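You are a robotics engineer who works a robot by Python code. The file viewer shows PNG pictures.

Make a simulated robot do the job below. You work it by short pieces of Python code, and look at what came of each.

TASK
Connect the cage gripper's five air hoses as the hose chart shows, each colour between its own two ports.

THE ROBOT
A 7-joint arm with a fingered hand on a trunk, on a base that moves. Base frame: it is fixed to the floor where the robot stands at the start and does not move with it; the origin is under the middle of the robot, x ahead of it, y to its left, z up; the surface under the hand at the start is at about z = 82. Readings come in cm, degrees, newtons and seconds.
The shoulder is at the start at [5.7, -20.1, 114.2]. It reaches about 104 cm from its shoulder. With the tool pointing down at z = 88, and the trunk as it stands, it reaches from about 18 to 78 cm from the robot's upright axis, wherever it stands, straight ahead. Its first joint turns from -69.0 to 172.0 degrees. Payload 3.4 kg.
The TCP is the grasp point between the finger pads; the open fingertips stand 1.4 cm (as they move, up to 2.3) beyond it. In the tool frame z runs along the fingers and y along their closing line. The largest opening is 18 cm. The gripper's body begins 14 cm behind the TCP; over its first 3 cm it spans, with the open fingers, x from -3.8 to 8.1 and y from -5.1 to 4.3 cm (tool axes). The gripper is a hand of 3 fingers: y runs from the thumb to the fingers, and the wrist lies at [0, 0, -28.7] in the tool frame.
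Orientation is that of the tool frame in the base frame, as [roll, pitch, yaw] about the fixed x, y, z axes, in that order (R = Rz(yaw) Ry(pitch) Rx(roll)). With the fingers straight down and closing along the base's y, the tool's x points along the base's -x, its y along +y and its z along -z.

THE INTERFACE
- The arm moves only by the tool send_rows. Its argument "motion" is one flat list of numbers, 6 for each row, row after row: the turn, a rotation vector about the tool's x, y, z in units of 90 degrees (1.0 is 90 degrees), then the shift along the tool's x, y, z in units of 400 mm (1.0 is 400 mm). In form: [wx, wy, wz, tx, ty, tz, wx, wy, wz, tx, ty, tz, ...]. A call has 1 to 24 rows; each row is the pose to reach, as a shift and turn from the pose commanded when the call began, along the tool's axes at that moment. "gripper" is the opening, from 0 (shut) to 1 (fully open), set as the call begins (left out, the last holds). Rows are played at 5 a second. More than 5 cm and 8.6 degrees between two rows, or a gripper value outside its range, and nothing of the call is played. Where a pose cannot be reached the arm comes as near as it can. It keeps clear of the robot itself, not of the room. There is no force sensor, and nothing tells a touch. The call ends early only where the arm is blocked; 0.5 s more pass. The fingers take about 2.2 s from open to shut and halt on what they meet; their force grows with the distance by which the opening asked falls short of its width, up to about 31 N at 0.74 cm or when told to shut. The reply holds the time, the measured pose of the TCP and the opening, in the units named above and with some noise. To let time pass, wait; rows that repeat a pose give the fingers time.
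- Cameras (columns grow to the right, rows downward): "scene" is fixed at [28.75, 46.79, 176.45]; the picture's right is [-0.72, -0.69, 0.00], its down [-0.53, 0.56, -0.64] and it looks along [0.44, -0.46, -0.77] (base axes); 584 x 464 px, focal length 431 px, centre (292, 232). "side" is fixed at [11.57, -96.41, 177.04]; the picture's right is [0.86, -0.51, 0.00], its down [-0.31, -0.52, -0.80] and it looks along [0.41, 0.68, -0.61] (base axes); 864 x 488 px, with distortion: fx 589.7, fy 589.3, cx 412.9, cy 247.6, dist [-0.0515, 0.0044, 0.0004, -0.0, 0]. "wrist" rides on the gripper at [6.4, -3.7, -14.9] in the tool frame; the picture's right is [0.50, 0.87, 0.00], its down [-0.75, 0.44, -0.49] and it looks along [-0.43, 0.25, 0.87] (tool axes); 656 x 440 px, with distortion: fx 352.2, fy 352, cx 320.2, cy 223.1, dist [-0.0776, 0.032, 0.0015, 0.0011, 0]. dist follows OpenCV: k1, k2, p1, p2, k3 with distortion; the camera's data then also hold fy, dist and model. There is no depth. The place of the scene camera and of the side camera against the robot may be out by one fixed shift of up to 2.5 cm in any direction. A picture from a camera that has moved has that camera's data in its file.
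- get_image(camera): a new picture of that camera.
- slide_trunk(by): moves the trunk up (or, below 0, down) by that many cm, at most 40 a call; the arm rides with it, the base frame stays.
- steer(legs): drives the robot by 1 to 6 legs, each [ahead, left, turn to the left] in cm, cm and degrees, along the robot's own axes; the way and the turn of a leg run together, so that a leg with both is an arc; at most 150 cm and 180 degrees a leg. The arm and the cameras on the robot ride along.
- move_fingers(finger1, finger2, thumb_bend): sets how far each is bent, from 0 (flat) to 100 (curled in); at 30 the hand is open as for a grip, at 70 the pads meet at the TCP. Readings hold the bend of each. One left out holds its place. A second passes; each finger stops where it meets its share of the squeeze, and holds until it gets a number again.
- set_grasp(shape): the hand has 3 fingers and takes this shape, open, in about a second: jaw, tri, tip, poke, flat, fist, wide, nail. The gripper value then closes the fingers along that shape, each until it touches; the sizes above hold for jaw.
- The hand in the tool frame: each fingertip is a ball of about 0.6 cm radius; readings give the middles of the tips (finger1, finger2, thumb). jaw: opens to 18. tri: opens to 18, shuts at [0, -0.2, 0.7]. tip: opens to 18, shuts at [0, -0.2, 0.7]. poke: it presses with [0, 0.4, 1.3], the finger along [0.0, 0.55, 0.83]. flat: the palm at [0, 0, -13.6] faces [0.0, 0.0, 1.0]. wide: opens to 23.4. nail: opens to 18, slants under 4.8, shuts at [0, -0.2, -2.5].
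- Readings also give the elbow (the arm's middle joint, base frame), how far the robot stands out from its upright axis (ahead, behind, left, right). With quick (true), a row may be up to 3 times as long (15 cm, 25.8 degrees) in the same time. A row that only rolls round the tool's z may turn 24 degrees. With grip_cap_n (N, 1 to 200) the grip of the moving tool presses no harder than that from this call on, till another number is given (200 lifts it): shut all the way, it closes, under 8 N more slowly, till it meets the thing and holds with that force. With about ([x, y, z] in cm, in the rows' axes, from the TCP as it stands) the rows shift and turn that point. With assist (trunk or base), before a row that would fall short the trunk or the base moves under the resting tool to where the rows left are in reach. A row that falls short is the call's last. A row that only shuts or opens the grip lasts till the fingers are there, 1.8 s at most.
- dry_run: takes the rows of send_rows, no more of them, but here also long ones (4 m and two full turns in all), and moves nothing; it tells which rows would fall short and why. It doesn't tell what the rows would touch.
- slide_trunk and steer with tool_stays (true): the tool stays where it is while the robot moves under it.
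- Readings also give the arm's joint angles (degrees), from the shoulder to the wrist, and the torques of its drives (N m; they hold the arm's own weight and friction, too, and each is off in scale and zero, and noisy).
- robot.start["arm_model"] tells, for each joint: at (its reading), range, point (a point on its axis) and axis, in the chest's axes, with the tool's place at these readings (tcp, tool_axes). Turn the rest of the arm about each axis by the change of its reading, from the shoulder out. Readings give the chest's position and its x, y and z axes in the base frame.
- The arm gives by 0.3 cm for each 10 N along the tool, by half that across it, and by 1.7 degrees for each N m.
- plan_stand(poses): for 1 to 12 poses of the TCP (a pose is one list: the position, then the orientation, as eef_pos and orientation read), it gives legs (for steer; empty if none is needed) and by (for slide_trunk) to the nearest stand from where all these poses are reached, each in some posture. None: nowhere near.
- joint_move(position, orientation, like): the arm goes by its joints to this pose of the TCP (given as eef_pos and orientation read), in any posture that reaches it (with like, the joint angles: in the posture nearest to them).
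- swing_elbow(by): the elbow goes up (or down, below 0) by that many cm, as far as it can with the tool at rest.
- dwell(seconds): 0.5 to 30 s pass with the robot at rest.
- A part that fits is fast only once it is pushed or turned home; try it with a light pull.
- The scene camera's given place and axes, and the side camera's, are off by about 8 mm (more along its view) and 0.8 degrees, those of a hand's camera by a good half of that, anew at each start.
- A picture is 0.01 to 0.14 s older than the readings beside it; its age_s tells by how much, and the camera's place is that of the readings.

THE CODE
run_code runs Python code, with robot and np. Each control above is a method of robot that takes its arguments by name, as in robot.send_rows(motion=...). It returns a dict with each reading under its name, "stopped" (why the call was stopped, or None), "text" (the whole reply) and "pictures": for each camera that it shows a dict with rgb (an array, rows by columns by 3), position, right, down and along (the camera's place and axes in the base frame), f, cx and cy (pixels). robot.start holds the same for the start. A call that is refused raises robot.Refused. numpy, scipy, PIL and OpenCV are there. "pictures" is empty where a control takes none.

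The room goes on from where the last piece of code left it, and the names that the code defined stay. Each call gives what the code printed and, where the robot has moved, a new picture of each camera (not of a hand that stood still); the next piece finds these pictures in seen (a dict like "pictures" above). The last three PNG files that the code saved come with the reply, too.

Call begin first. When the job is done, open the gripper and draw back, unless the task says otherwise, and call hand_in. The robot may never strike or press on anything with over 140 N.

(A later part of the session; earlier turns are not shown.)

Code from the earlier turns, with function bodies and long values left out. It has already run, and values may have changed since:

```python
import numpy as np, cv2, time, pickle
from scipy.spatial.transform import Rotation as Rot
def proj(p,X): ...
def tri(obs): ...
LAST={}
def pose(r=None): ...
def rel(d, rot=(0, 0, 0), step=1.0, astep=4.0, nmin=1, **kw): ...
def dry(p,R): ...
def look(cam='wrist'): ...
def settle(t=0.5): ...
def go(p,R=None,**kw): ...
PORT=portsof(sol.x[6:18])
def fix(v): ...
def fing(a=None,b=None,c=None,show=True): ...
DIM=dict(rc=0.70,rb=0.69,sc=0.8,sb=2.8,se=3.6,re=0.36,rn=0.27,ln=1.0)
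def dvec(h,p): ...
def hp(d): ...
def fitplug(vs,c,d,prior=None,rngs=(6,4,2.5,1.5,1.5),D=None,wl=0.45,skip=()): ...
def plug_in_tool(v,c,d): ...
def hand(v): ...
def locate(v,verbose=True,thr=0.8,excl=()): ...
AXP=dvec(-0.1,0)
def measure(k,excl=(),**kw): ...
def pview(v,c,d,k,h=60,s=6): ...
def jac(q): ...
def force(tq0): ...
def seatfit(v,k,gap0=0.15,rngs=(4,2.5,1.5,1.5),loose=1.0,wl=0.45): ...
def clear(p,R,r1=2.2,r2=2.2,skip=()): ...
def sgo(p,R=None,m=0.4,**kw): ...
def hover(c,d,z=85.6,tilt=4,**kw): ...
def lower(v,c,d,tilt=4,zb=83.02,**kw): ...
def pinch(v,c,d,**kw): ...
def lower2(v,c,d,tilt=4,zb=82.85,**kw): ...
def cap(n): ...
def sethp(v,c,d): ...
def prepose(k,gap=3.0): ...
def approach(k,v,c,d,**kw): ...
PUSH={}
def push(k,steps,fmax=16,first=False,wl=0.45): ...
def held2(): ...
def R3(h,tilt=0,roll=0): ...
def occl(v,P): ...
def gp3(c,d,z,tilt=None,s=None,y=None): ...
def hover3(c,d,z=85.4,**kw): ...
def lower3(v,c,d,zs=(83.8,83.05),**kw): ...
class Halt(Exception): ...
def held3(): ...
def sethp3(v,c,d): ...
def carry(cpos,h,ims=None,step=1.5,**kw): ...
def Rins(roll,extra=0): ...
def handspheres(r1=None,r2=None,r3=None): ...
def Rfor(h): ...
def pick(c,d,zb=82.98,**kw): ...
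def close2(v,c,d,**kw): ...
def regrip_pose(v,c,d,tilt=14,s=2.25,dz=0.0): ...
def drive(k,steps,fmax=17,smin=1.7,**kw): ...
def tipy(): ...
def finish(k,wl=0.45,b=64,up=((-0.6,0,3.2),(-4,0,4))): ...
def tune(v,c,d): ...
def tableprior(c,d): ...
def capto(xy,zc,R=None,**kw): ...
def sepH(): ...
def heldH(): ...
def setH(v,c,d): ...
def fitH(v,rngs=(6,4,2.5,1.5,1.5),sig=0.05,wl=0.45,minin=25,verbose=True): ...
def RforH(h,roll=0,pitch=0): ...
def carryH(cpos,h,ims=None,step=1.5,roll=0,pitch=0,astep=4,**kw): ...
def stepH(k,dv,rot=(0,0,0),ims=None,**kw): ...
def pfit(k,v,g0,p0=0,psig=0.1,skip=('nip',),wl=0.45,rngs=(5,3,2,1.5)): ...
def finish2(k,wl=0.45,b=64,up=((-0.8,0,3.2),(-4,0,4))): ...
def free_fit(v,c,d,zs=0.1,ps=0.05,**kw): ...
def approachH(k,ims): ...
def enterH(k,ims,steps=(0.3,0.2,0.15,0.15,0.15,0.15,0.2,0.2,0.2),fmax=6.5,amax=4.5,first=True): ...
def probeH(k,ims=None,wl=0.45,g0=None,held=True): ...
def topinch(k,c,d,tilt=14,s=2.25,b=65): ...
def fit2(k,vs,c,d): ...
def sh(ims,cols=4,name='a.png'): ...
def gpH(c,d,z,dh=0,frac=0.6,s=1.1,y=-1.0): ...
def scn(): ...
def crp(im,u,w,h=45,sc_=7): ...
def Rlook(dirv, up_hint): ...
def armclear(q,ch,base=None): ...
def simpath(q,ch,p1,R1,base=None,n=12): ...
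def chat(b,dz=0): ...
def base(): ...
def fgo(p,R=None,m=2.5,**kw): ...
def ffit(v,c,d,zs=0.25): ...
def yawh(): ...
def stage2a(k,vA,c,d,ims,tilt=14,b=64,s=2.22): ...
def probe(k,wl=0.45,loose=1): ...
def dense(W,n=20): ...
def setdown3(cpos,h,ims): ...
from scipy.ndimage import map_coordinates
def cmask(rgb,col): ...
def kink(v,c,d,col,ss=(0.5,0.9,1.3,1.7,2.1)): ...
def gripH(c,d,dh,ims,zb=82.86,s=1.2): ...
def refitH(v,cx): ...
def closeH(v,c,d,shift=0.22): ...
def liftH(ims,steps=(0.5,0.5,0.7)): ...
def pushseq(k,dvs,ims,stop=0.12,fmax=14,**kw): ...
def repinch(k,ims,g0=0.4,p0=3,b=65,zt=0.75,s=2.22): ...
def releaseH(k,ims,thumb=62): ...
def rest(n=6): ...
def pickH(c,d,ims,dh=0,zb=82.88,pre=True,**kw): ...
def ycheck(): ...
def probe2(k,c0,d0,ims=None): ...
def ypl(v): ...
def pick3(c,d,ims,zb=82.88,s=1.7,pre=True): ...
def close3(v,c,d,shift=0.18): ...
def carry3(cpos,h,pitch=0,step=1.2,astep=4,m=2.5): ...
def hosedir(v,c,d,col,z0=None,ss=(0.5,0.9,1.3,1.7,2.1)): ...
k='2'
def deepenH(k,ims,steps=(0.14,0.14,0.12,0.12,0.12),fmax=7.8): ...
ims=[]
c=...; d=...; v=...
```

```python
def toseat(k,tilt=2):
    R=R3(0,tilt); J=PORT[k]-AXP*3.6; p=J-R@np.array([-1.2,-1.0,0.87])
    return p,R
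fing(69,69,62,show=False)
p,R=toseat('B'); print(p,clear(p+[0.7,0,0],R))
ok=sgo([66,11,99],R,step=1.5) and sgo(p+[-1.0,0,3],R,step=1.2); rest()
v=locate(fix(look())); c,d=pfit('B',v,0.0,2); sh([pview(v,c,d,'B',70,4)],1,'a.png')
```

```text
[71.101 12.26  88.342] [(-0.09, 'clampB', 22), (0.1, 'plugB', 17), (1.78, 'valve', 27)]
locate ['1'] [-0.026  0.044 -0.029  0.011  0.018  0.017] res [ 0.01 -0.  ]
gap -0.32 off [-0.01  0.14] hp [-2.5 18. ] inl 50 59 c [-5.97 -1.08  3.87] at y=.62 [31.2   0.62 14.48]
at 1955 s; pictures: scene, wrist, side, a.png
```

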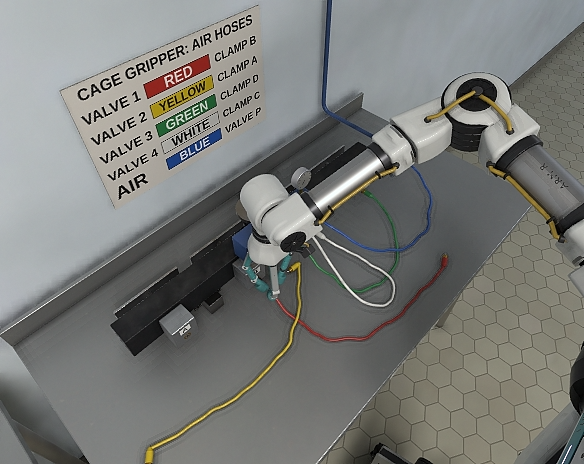

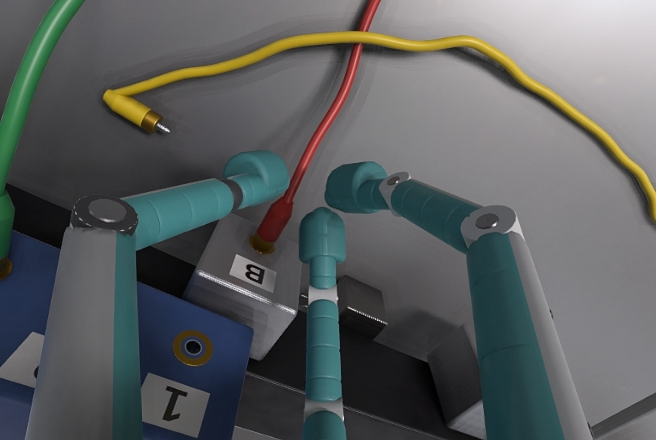

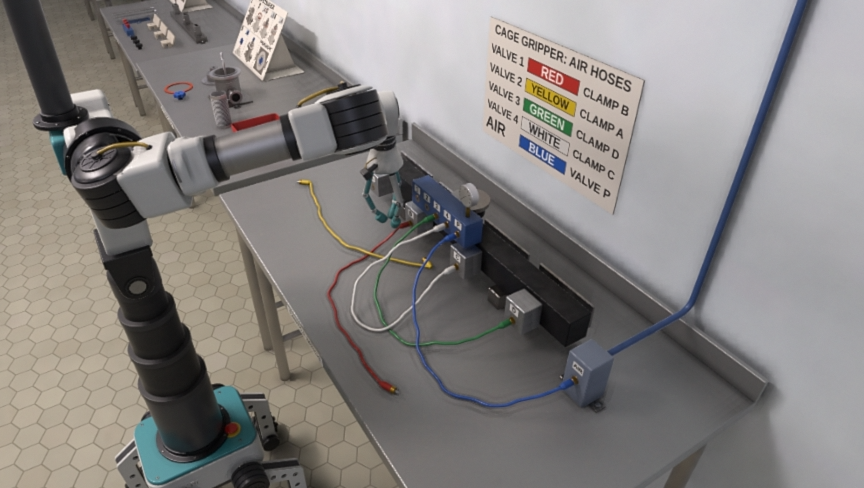

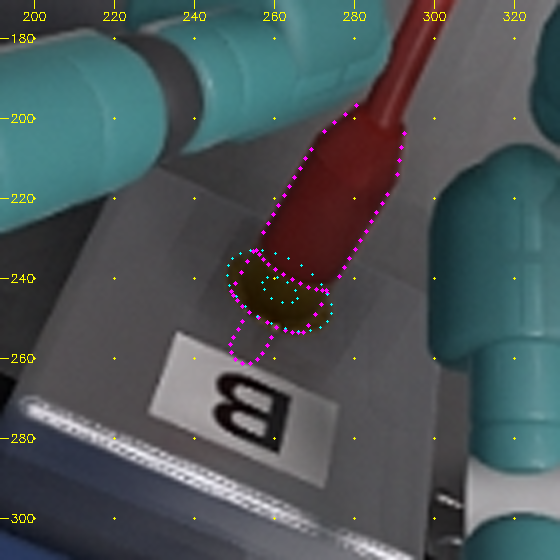

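```python
DIM.update(rb=0.675,re=0.38)
va=v
rel([0,2.2,0.3],step=1.0); rest(); vb=locate(fix(look()))
def hosefit(vs,J0,col,L=2.4):
    Ms=[cv2.GaussianBlur(cmask(v['rgb'],col).astype(np.float32),(0,0),2.0) for v in vs]
    from scipy.optimize import minimize
    def sc_(x):
        d=dvec(x[0],x[1]); J=J0+np.array([0,x[2],x[3]]); s=0
        for v,M in zip(vs,Ms):
            uv=np.array([np.ravel(proj(v,J-d*t))[:2] for t in np.linspace(0.5,L,8)]); s+=map_coordinates(M,[uv[:,1],uv[:,0]],order=1).mean()
        return -s+0.3*(x[2]**2+x[3]**2)
    best=min((minimize(sc_,[0,p0,0,0],method='Nelder-Mead',options=dict(initial_simplex=np.array([[0,p0,0,0],[5,p0,0,0],[0,p0+5,0,0],[0,p0,0.1,0],[0,p0,0,0.1]]))) for p0 in (0,12,25)),key=lambda r:r.fun)
    return best.x,best.fun
def prior(c,d): return np.concatenate([(c-PORT['B'])/0.05,(d-AXP)[1:]/0.05])
c,d,info=fitplug([va,vb],PORT['B'].copy(),AXP.copy(),prior,rngs=(4,2.5,1.5),skip=('nip','cf','collar')); print(c-PORT['B'],hp(d),info['inl'],info['n'])
x,f=hosefit([va,vb],c-3.6*d,'red'); print(x,f)
sh([pview(va,c,d,'B',70,4),pview(vb,c,d,'B',70,4)],2,'a.png')
```

```text
locate [] [0. 0. 0. 0. 0. 0.] res []
[-0.005 -0.002 -0.012] [ 0.632 -2.669] 52 62
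[ 6.409 19.977  0.022 -0.17 ] -0.31104045135260655
at 1957 s; pictures: scene, wrist, side, a.png
```

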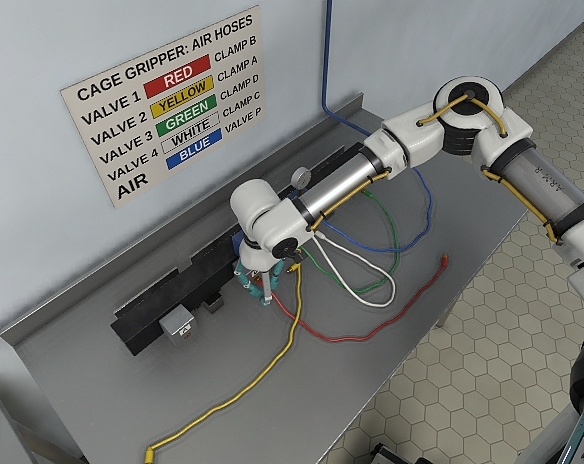

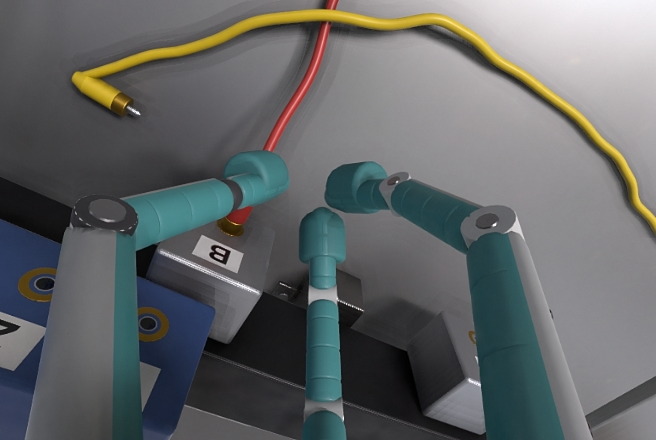

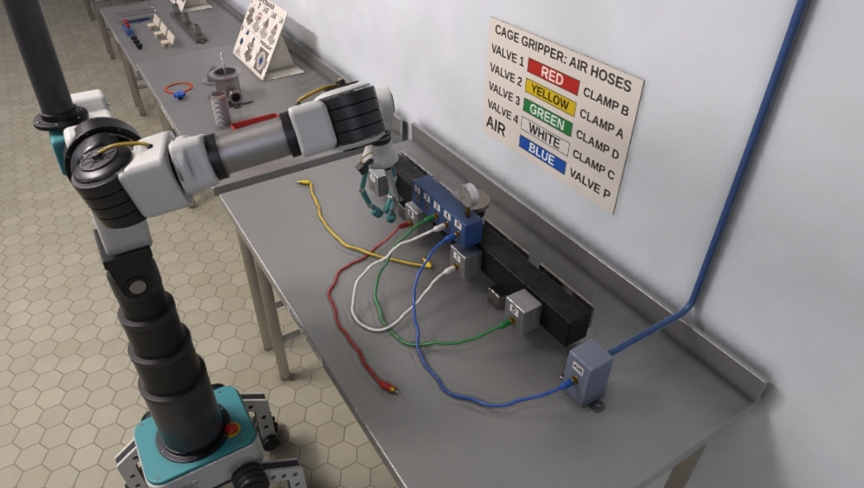

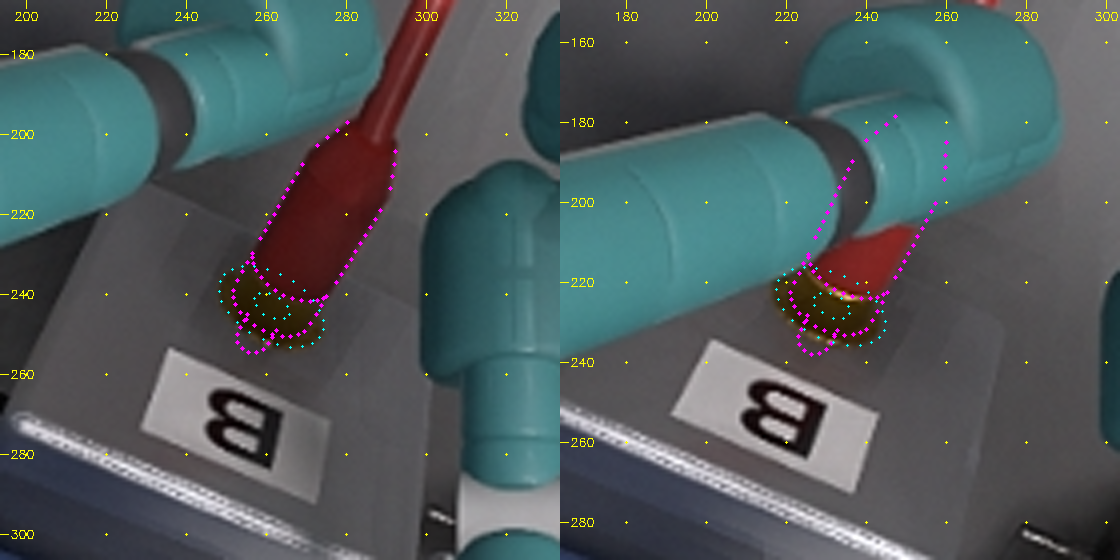

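```python
vs=[va]
for dv in ([-4,-0.5,2.5],[0,-3.5,0]):
    rel(dv,step=1.2); rest(); vs.append(locate(fix(look())))
c,d,info=fitplug(vs,PORT['B'].copy(),AXP.copy(),prior,rngs=(4,2.5,1.5),skip=('nip','cf','collar')); print(c-PORT['B'],hp(d),info['inl'],info['n'])
x,f=hosefit(vs,c-3.6*d,'red'); print(x,f)
sh([pview(v_,c,d,'B',70,4) for v_ in vs],3,'a.png')
```

```text
locate ['A', '1'] [-0.077 -0.047 -0.029  0.097  0.031 -0.06 ] res [ 0.03  0.09 -0.02 -0.08]
locate ['A', '1'] [ 0.005 -0.044 -0.013  0.002 -0.001 -0.039] res [-0.01  0.02 -0.01 -0.02]
[-0.004  0.011 -0.042] [ 0.922 -3.234] 120 120
[ -5.115 189.441  -0.053  -0.01 ] -1.4548004566194286
at 1960 s; pictures: scene, wrist, side, a.png
```

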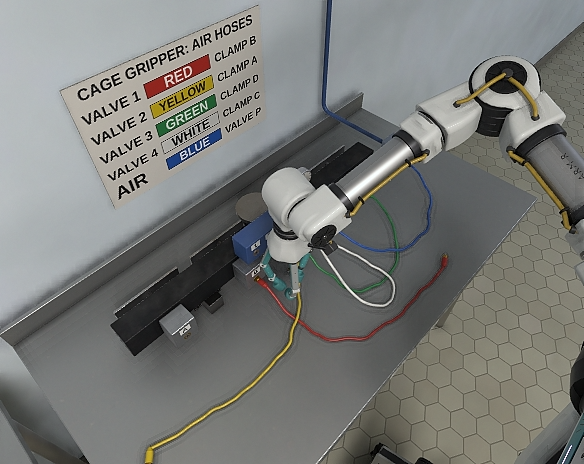

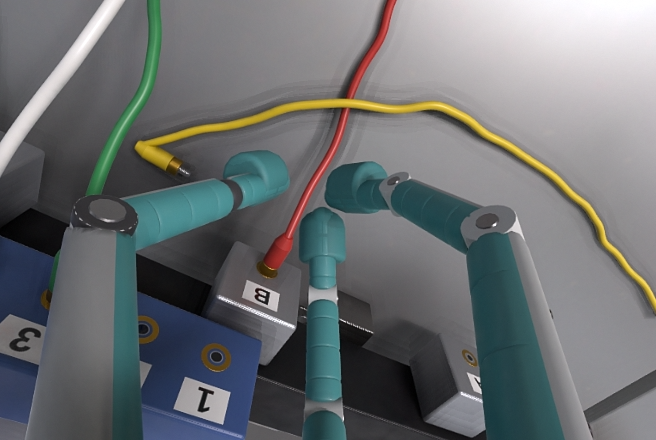

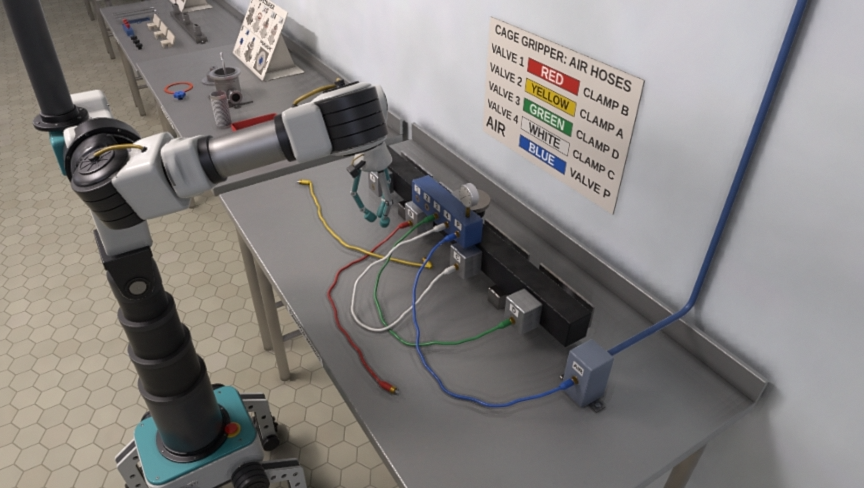

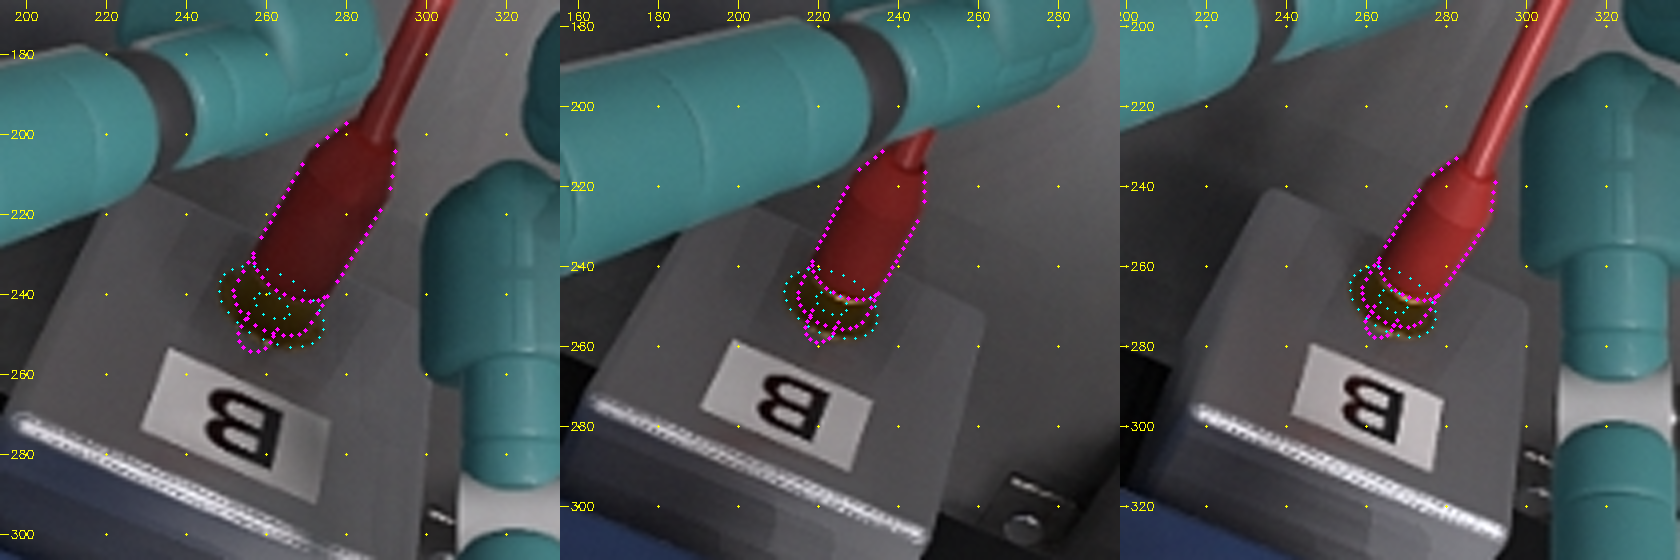

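```python
def hosefit(vs,J0,col,L=3.0):
    Ms=[cv2.GaussianBlur(cmask(v['rgb'],col).astype(np.float32),(0,0),2.5) for v in vs]; best=None
    for h in np.arange(-20,20.1,1):
        for p_ in np.arange(-10,40.1,1):
            d=dvec(h,p_); P=J0-np.linspace(0.8,L,6)[:,None]*d; s=0
            for v,M in zip(vs,Ms):
                uv=np.array([np.ravel(proj(v,q))[:2] for q in P]); s+=map_coordinates(M,[uv[:,1],uv[:,0]],order=1).mean()
            if best is None or s>best[0]: best=(s,h,p_)
    return best
for J0 in (c-3.6*d,PORT['B']-3.6*AXP): print(J0,hosefit([vs[0],vs[2]],J0,'red'))
print(tri([(vs[0],(285.5,200.5)),(vs[2],(287.5,236.5))]))
```

```text
[72.332 11.207 87.675] (np.float32(0.69036865), np.float64(3.0), np.float64(33.0))
[72.33  11.26  87.515] (np.float32(0.69042546), np.float64(4.0), np.float64(33.0))
(array([72.244, 11.141, 87.916]), [0.48, 0.39])
at 1960 s; pictures: none, as the robot has not moved
```

```python
import inspect
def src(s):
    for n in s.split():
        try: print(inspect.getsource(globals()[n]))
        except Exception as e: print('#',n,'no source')
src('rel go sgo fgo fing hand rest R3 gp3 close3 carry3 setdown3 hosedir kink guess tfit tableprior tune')
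```

```text
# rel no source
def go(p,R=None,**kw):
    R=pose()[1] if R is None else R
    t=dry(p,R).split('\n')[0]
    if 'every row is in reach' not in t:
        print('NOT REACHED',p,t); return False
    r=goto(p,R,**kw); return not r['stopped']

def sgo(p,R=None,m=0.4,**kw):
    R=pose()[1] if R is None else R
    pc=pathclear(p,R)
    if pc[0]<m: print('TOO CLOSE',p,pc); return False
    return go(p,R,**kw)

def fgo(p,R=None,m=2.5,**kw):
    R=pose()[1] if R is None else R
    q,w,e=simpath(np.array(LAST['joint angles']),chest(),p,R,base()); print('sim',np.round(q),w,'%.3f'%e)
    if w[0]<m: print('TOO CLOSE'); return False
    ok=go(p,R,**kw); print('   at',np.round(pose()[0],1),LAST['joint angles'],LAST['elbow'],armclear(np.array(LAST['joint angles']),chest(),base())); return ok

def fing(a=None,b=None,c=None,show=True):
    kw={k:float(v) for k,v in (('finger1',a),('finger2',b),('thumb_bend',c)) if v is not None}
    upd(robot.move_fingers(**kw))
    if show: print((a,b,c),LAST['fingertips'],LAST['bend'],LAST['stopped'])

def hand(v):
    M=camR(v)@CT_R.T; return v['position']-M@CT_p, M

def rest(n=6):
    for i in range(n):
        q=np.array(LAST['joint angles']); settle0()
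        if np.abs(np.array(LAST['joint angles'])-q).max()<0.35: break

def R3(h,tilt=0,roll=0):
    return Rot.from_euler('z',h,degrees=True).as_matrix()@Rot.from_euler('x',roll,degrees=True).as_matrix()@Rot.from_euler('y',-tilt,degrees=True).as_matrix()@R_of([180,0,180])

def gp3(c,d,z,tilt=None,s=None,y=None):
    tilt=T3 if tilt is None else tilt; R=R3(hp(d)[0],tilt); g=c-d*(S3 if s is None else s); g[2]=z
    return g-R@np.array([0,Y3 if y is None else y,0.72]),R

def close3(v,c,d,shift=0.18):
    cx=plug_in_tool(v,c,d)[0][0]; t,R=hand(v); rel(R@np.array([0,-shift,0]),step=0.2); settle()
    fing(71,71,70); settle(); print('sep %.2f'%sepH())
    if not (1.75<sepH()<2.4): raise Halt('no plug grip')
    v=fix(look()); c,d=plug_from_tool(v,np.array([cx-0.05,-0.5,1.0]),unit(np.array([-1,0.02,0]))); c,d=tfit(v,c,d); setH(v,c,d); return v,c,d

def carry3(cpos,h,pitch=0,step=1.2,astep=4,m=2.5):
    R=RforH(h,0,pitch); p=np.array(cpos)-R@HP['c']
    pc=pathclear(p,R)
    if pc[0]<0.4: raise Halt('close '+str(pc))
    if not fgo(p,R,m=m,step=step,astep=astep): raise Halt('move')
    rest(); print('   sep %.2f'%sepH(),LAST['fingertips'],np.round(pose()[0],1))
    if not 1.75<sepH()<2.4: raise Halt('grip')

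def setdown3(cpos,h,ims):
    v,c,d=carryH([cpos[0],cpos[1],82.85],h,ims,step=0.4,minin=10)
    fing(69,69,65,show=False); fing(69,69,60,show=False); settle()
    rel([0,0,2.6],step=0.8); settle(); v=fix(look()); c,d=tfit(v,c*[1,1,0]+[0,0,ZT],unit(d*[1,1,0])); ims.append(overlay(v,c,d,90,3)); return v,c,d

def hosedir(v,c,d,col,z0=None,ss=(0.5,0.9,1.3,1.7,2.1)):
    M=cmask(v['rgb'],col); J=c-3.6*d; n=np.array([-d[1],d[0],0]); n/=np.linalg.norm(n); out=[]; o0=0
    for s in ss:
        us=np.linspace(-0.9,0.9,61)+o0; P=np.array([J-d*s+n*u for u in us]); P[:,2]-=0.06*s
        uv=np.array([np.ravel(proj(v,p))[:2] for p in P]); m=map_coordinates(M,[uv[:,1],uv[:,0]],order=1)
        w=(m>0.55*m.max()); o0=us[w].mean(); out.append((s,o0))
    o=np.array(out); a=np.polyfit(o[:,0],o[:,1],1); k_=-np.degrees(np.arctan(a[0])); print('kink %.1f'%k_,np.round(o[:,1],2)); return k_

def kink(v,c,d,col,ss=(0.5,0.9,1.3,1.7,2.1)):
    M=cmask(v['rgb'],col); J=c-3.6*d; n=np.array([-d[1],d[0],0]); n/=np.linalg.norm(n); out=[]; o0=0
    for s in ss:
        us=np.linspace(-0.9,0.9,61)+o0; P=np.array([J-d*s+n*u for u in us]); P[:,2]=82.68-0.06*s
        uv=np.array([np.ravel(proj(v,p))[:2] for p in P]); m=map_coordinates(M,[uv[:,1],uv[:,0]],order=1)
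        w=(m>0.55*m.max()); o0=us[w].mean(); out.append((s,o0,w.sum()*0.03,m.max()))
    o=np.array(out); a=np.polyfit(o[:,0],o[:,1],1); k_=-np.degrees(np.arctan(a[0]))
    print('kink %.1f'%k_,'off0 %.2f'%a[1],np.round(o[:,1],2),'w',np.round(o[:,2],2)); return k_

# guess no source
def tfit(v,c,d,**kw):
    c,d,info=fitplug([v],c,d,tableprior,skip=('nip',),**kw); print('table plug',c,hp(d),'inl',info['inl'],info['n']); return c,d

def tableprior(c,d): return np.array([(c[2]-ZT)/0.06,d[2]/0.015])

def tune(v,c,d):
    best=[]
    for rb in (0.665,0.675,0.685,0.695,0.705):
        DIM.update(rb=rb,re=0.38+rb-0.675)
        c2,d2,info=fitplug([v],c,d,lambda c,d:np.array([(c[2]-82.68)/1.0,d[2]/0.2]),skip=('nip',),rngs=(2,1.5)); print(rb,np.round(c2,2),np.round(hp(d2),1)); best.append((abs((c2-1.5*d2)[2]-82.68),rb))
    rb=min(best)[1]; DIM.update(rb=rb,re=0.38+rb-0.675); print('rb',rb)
at 1960 s; pictures: none, as the robot has not moved
```

```python
from PIL import Image
for cam in ('scene','side','wrist'):
    v=look(cam); Image.fromarray(cv2.resize(v['rgb'],None,fx=2 if cam=='scene' else 1.5,fy=2 if cam=='scene' else 1.5,interpolation=cv2.INTER_CUBIC)).save(cam+'.png')
print(pose(),base(),LAST['joint angles'],LAST['elbow'] if 'elbow' in LAST else LAST.keys())
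```

```text
(array([66.15, 10.49, 94.15]), array([[-0.999, -0.004,  0.035],
       [-0.003,  1.   ,  0.002],
       [-0.035,  0.002, -0.999]])) [ 9.78 16.94  0.4 ] [109.1, 28.2, -117.8, 109.0, 97.0, -66.8, -13.8] [47.04, -18.89, 136.18]
at 1960 s; pictures: scene.png, side.png, wrist.png
```

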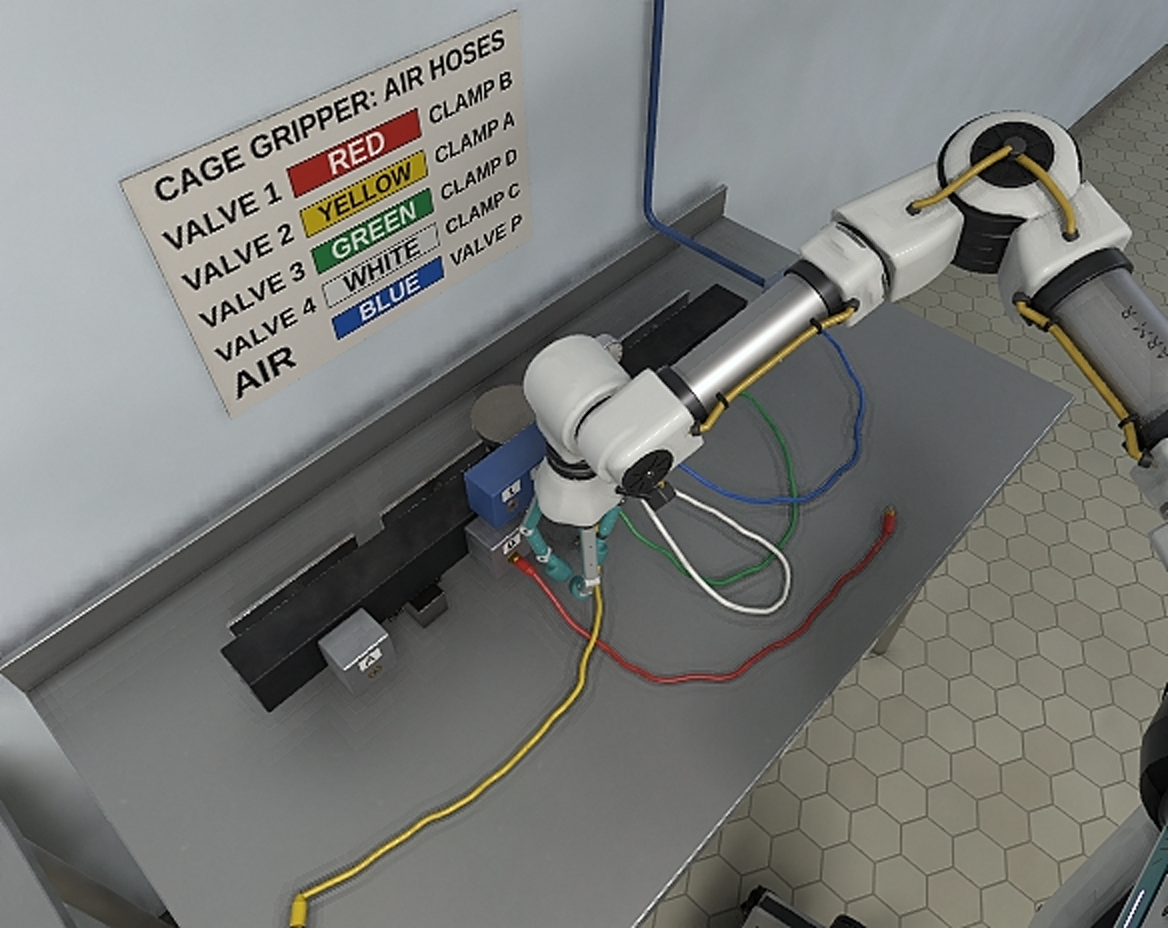

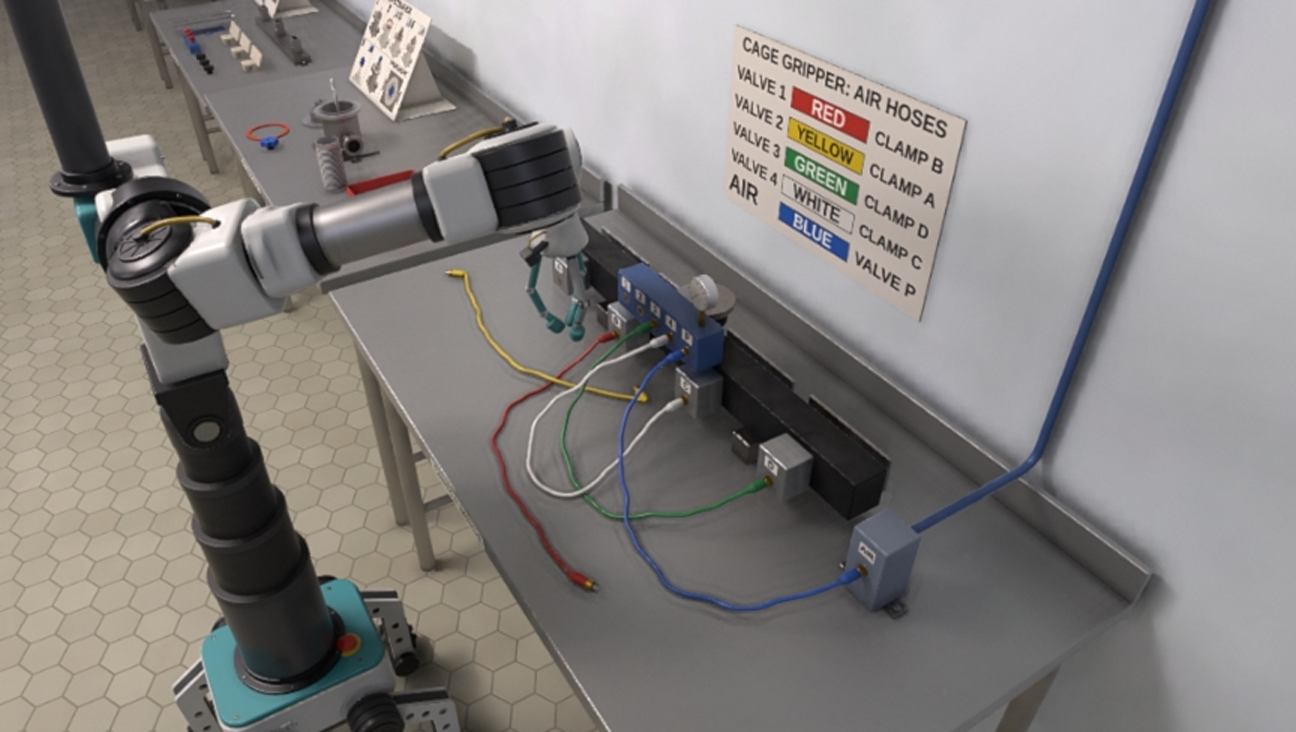

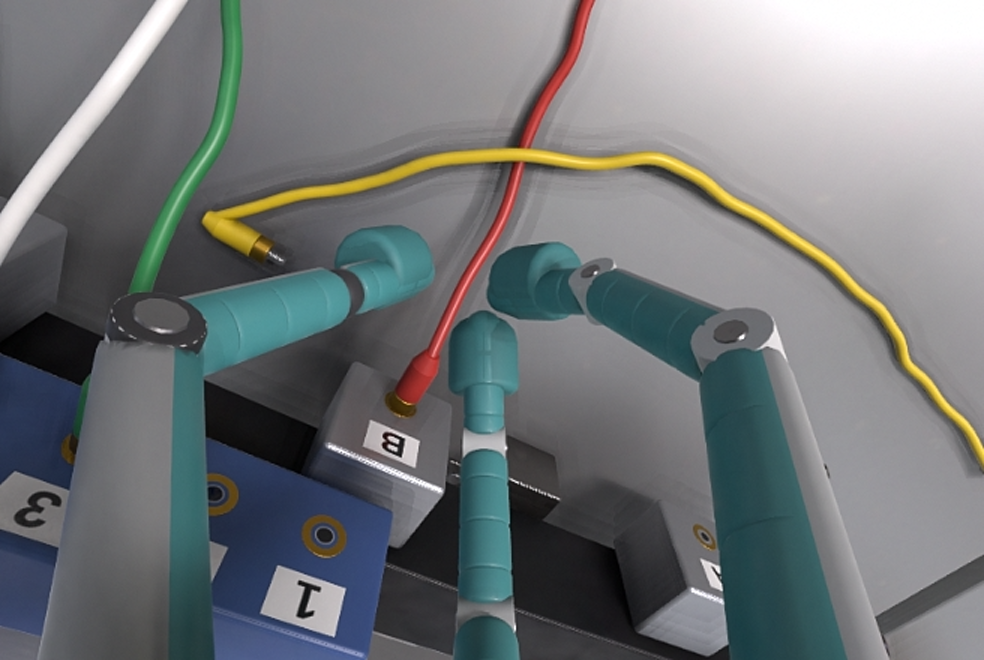

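```python
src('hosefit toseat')
JB=np.array([72.33,11.25,87.5])
def poseJ(J,h,tilt,z,s=1.25,y=-0.42,htilt=None):
    R=R3(h,tilt); return J-R@np.array([-s,y,z]),R
for tilt in (28,2):
    p,R=poseJ(JB,3,tilt,0.98); print(p,clear(p,R),dry(p,R).split('\n')[0])
```

```text
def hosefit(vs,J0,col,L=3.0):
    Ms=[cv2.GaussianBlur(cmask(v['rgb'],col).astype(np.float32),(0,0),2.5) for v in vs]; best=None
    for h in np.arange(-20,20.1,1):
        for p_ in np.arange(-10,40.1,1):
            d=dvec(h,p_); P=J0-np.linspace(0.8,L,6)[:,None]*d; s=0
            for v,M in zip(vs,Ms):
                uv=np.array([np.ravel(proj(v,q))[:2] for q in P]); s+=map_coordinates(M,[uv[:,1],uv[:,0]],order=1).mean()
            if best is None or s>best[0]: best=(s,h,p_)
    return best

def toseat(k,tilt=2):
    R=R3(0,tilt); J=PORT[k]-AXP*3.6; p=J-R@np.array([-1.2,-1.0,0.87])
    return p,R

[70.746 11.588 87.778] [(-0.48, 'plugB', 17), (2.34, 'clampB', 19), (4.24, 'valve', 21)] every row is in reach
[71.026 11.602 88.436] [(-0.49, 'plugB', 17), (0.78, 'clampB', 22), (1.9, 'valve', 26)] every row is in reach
at 1960 s; pictures: scene, wrist, side
```

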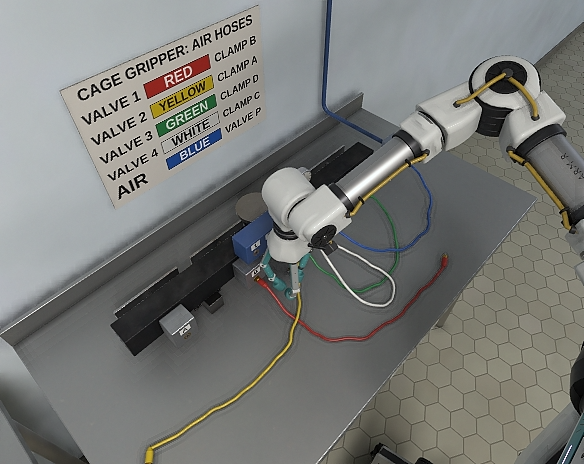

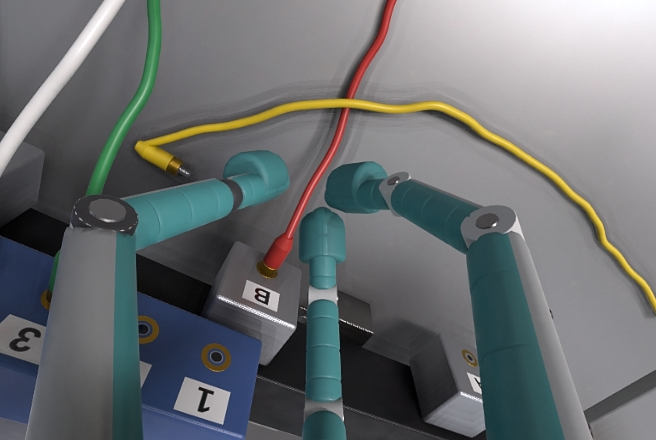

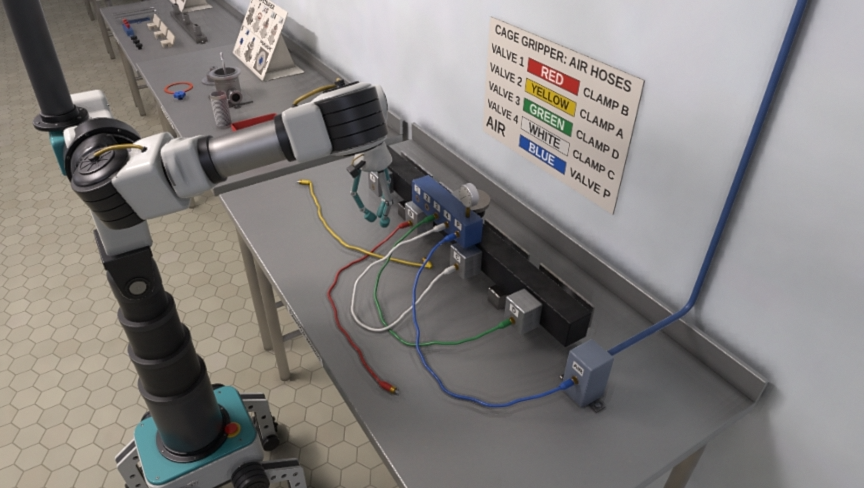

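```python
ims=[]
try:
    p,R=poseJ(JB,3,28,0.75,y=-0.9)
    if not go(p-R[:,2]*3.0,R,step=1.2,astep=5): raise Halt('m')
    rest(); v=locate(fix(look())); c,d=seatfit(v,'B',0.03); ims.append(pview(v,c,d,'B',70,4)); J=c-3.6*d
    p,R=poseJ(J,3,28,0.75,y=-0.9); t,Rh=hand(v); rel(p-R[:,2]*1.2-t,step=0.6); rest()
    v=locate(fix(look())); c,d=seatfit(v,'B',0.03); ims.append(pview(v,c,d,'B',70,4)); J=c-3.6*d
    p,R=poseJ(J,3,28,0.75,y=-0.9); t,Rh=hand(v); tq0=np.array(LAST['joint torques']); rel(p-t,step=0.4); rest()
    v=locate(fix(look())); c,d=seatfit(v,'B',0.03); ims.append(pview(v,c,d,'B',70,4)); a,b=plug_in_tool(v,c,d); print(a-3.6*b,force(tq0)[:3],LAST['fingertips'])
except Halt as e: print('HALT',e)
sh(ims,3)
```

```text
locate ['1'] [ 0.018 -0.029  0.071  0.    -0.038 -0.017] res [-0.02  0.02]
  seat B gap -0.02 off [ 0.018 -0.004] hp [ 0.747 -0.718] inl 32 33
locate ['1'] [-0.002 -0.02  -0.024 -0.003  0.012 -0.01 ] res [-0.   -0.01]
  seat B gap -0.14 off [ 0.012 -0.046] hp [ 0.078 -0.914] inl 40 40
locate ['1'] [ 0.003 -0.052 -0.024 -0.004  0.012 -0.025] res [-0.01 -0.01]
  seat B gap 0.03 off [ 0.    -0.011] hp [ 0.348 -1.349] inl 40 40
[-1.201 -0.929  0.708] [ 0.004 -0.074  0.112] [[0.81, 0.34, 0.8], [-0.7, 0.52, 0.83], [0.04, -2.38, 0.8]]
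at 1966 s; pictures: scene, wrist, side, a.png
```

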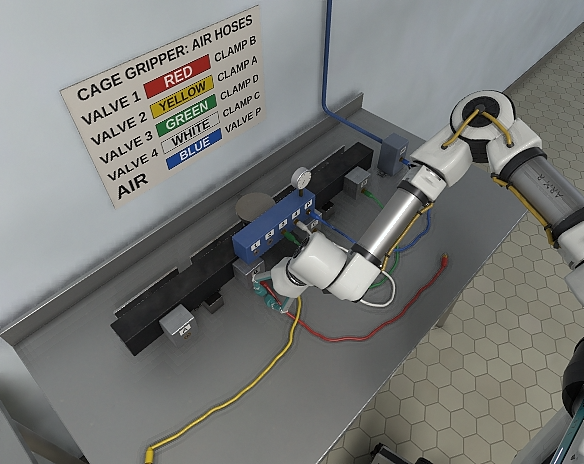

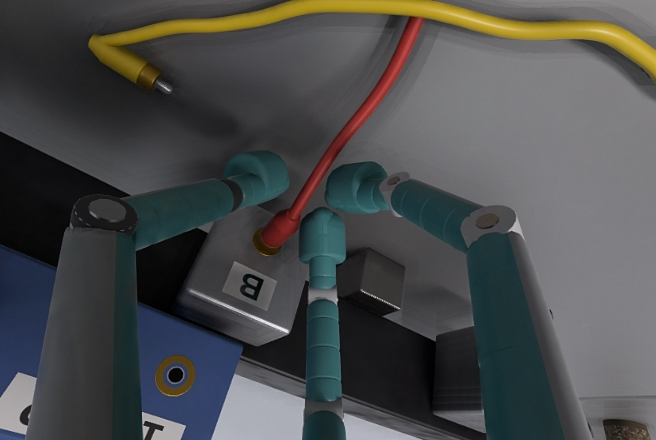

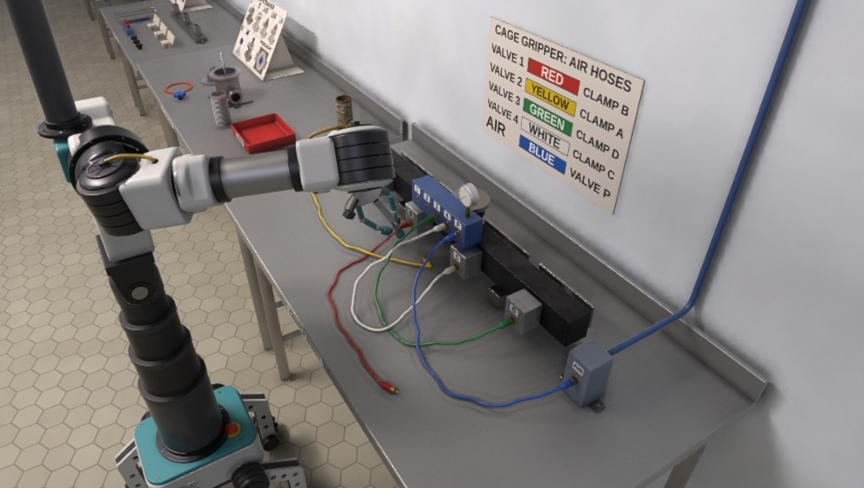

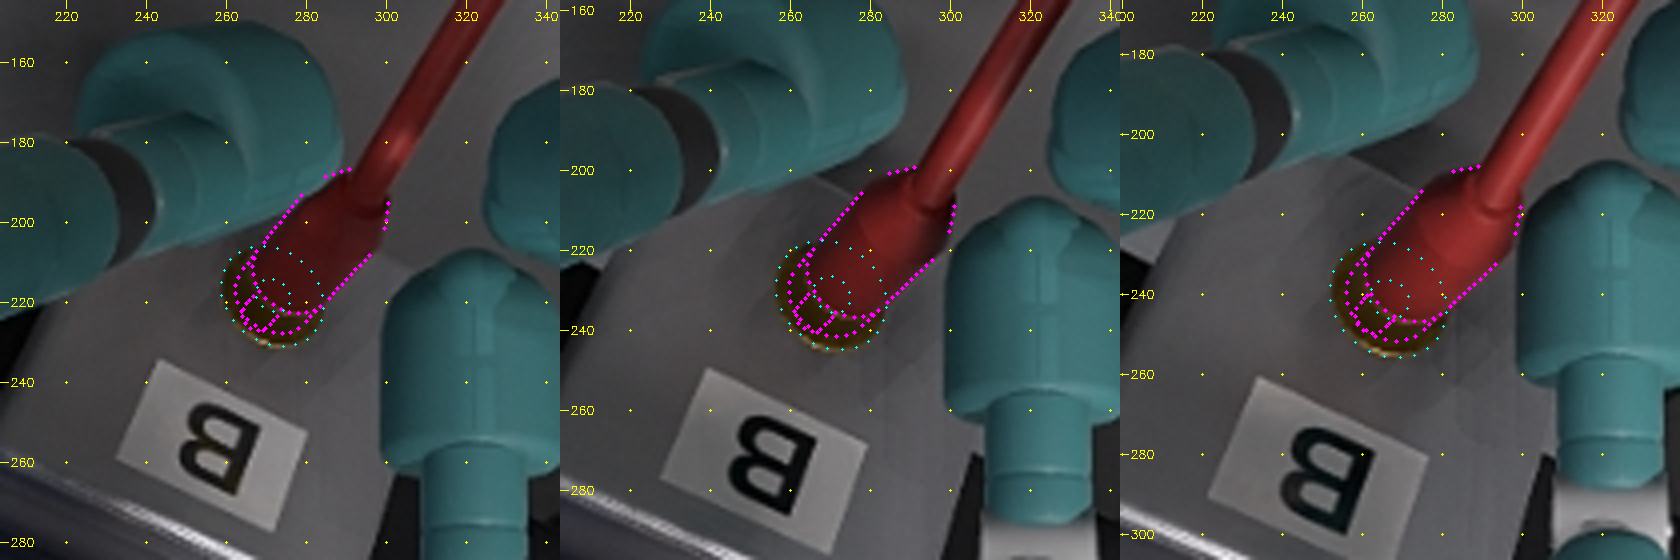

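```python
def stB(ims,tag=''):
    settle(); v=locate(fix(look()),verbose=False)
    J=PORT['B']-AXP*3.6; t,Rh=hand(v); Jt=Rh.T@(J-t); F=force(PUSH['tq0'])
    print(tag,'F',np.round(F[:3],1),'J',np.round(Jt,2),'tips',np.ravel(LAST['fingertips']),'sep %.2f'%sepH())
    ims.append(cv2.resize(np.ascontiguousarray(v['rgb'][130:270,240:380]),None,fx=3,fy=3,interpolation=cv2.INTER_CUBIC)); return F[0],Jt,v
ims=[]
try:
    t,R=hand(v); rel(R@np.array([0.05,-0.45,0]),step=0.25); settle()
    PUSH['tq0']=np.array(LAST['joint torques'])
    fing(71,71,71); F,Jt,v=stB(ims,'closed')
    t,Rh=hand(v); J=PORT['B']-AXP*3.6
    for tl in (19,10,2):
        t,Rh=hand(v); Rn=R3(0 if tl==2 else 2,tl); pn=J-Rn@Jt
        rel(pn-t,Rot.from_matrix(Rn@Rh.T).as_rotvec(degrees=True),step=0.25,astep=2.5); rest(); PUSH['tq0']=np.array(LAST['joint torques']); F,Jt2,v=stB(ims,'tilt %d'%tl)
except Halt as e: print('HALT',e)
sh(ims,4)
```

```text
(71, 71, 71) [[0.45, 0.49, 0.76], [-0.57, 0.61, 0.67], [0.06, -1.07, 0.8]] [70.0, 69.0, 69.0] None
closed F [0.4 1.1 0.3] J [-1.2  -0.37  0.69] tips [ 0.45  0.49  0.76 -0.57  0.61  0.67  0.06 -1.07  0.8 ] sep 1.62
tilt 19 F [-0.3  0.1  0.1] J [-1.15 -0.43  0.71] tips [ 0.45  0.49  0.76 -0.57  0.61  0.67  0.06 -1.07  0.8 ] sep 1.62
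tilt 10 F [0.  0.1 0. ] J [-1.18 -0.41  0.67] tips [ 0.45  0.49  0.76 -0.57  0.61  0.67  0.06 -1.07  0.8 ] sep 1.62
tilt 2 F [ 0.   0.  -0.1] J [-1.14 -0.37  0.62] tips [ 0.55  0.6   0.67 -0.57  0.61  0.67 -0.06 -0.97  0.84] sep 1.57
at 1975 s; pictures: scene, wrist, side, a.png
```

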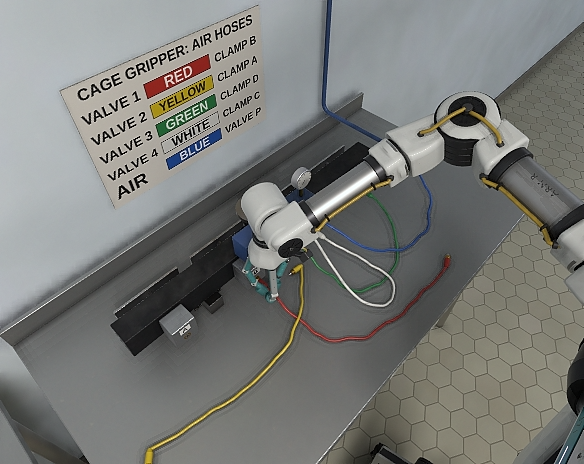

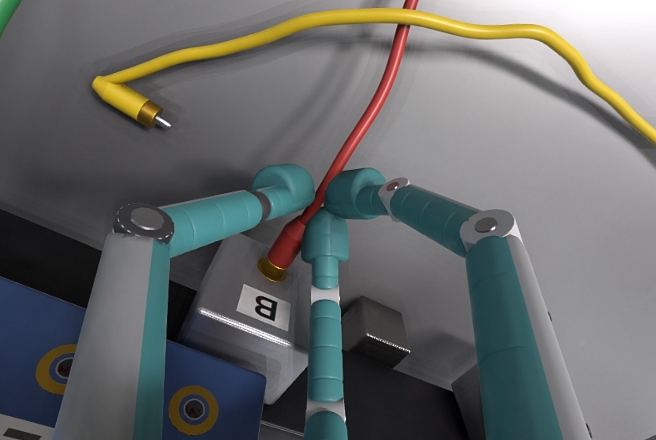

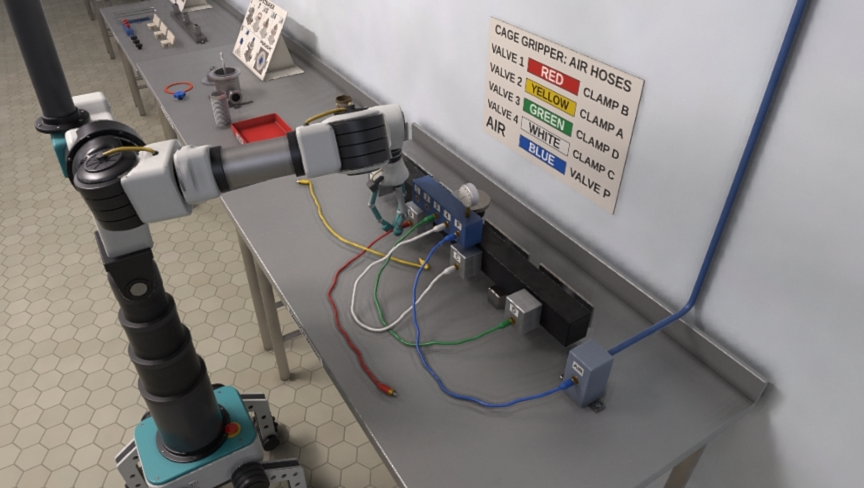

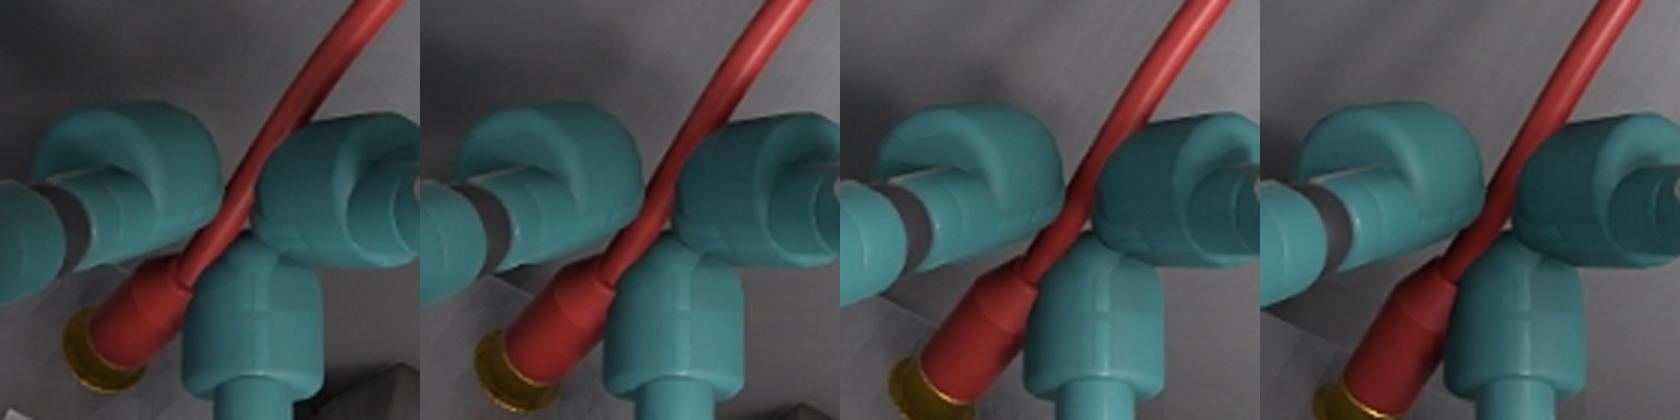

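```python
ims=[]
try:
    Fp=0
    for dx in (0.25,0.25,0.2,0.2,0.2,0.2,0.2,0.2):
        rel([dx,0,0],step=0.25); F,Jt,v=stB(ims,'push')
        if F>12.5 or F<Fp-0.5 or not heldH(): break
        Fp=F
    print(clear(*pose()))
except Halt as e: print('HALT',e)
sh(ims,4)
```

```text
push F [ 3.4 -0.3 -0.7] J [-1.13 -0.35  0.62] tips [ 0.55  0.6   0.67 -0.57  0.61  0.67 -0.06 -0.97  0.84] sep 1.57
push F [ 7.3  0.2 -0.1] J [-0.94 -0.43  0.56] tips [ 0.55  0.6   0.67 -0.57  0.61  0.67 -0.06 -0.97  0.84] sep 1.57
push F [ 8.  -1.6  0.1] J [-0.9  -0.54  0.58] tips [ 0.49  0.55  0.66 -0.41  0.25  0.68  0.02 -1.17  0.9 ] sep 1.57
push F [ 5.1 -2.2  1.8] J [-0.5  -0.59  0.46] tips [ 0.57  0.37  0.67  0.03  0.14  0.38  0.02 -1.17  0.9 ] sep 1.42
[(-0.71, 'plugB', 17), (0.19, 'clampB', 23), (1.37, 'valve', 27)]
at 1981 s; pictures: scene, wrist, side, a.png
```

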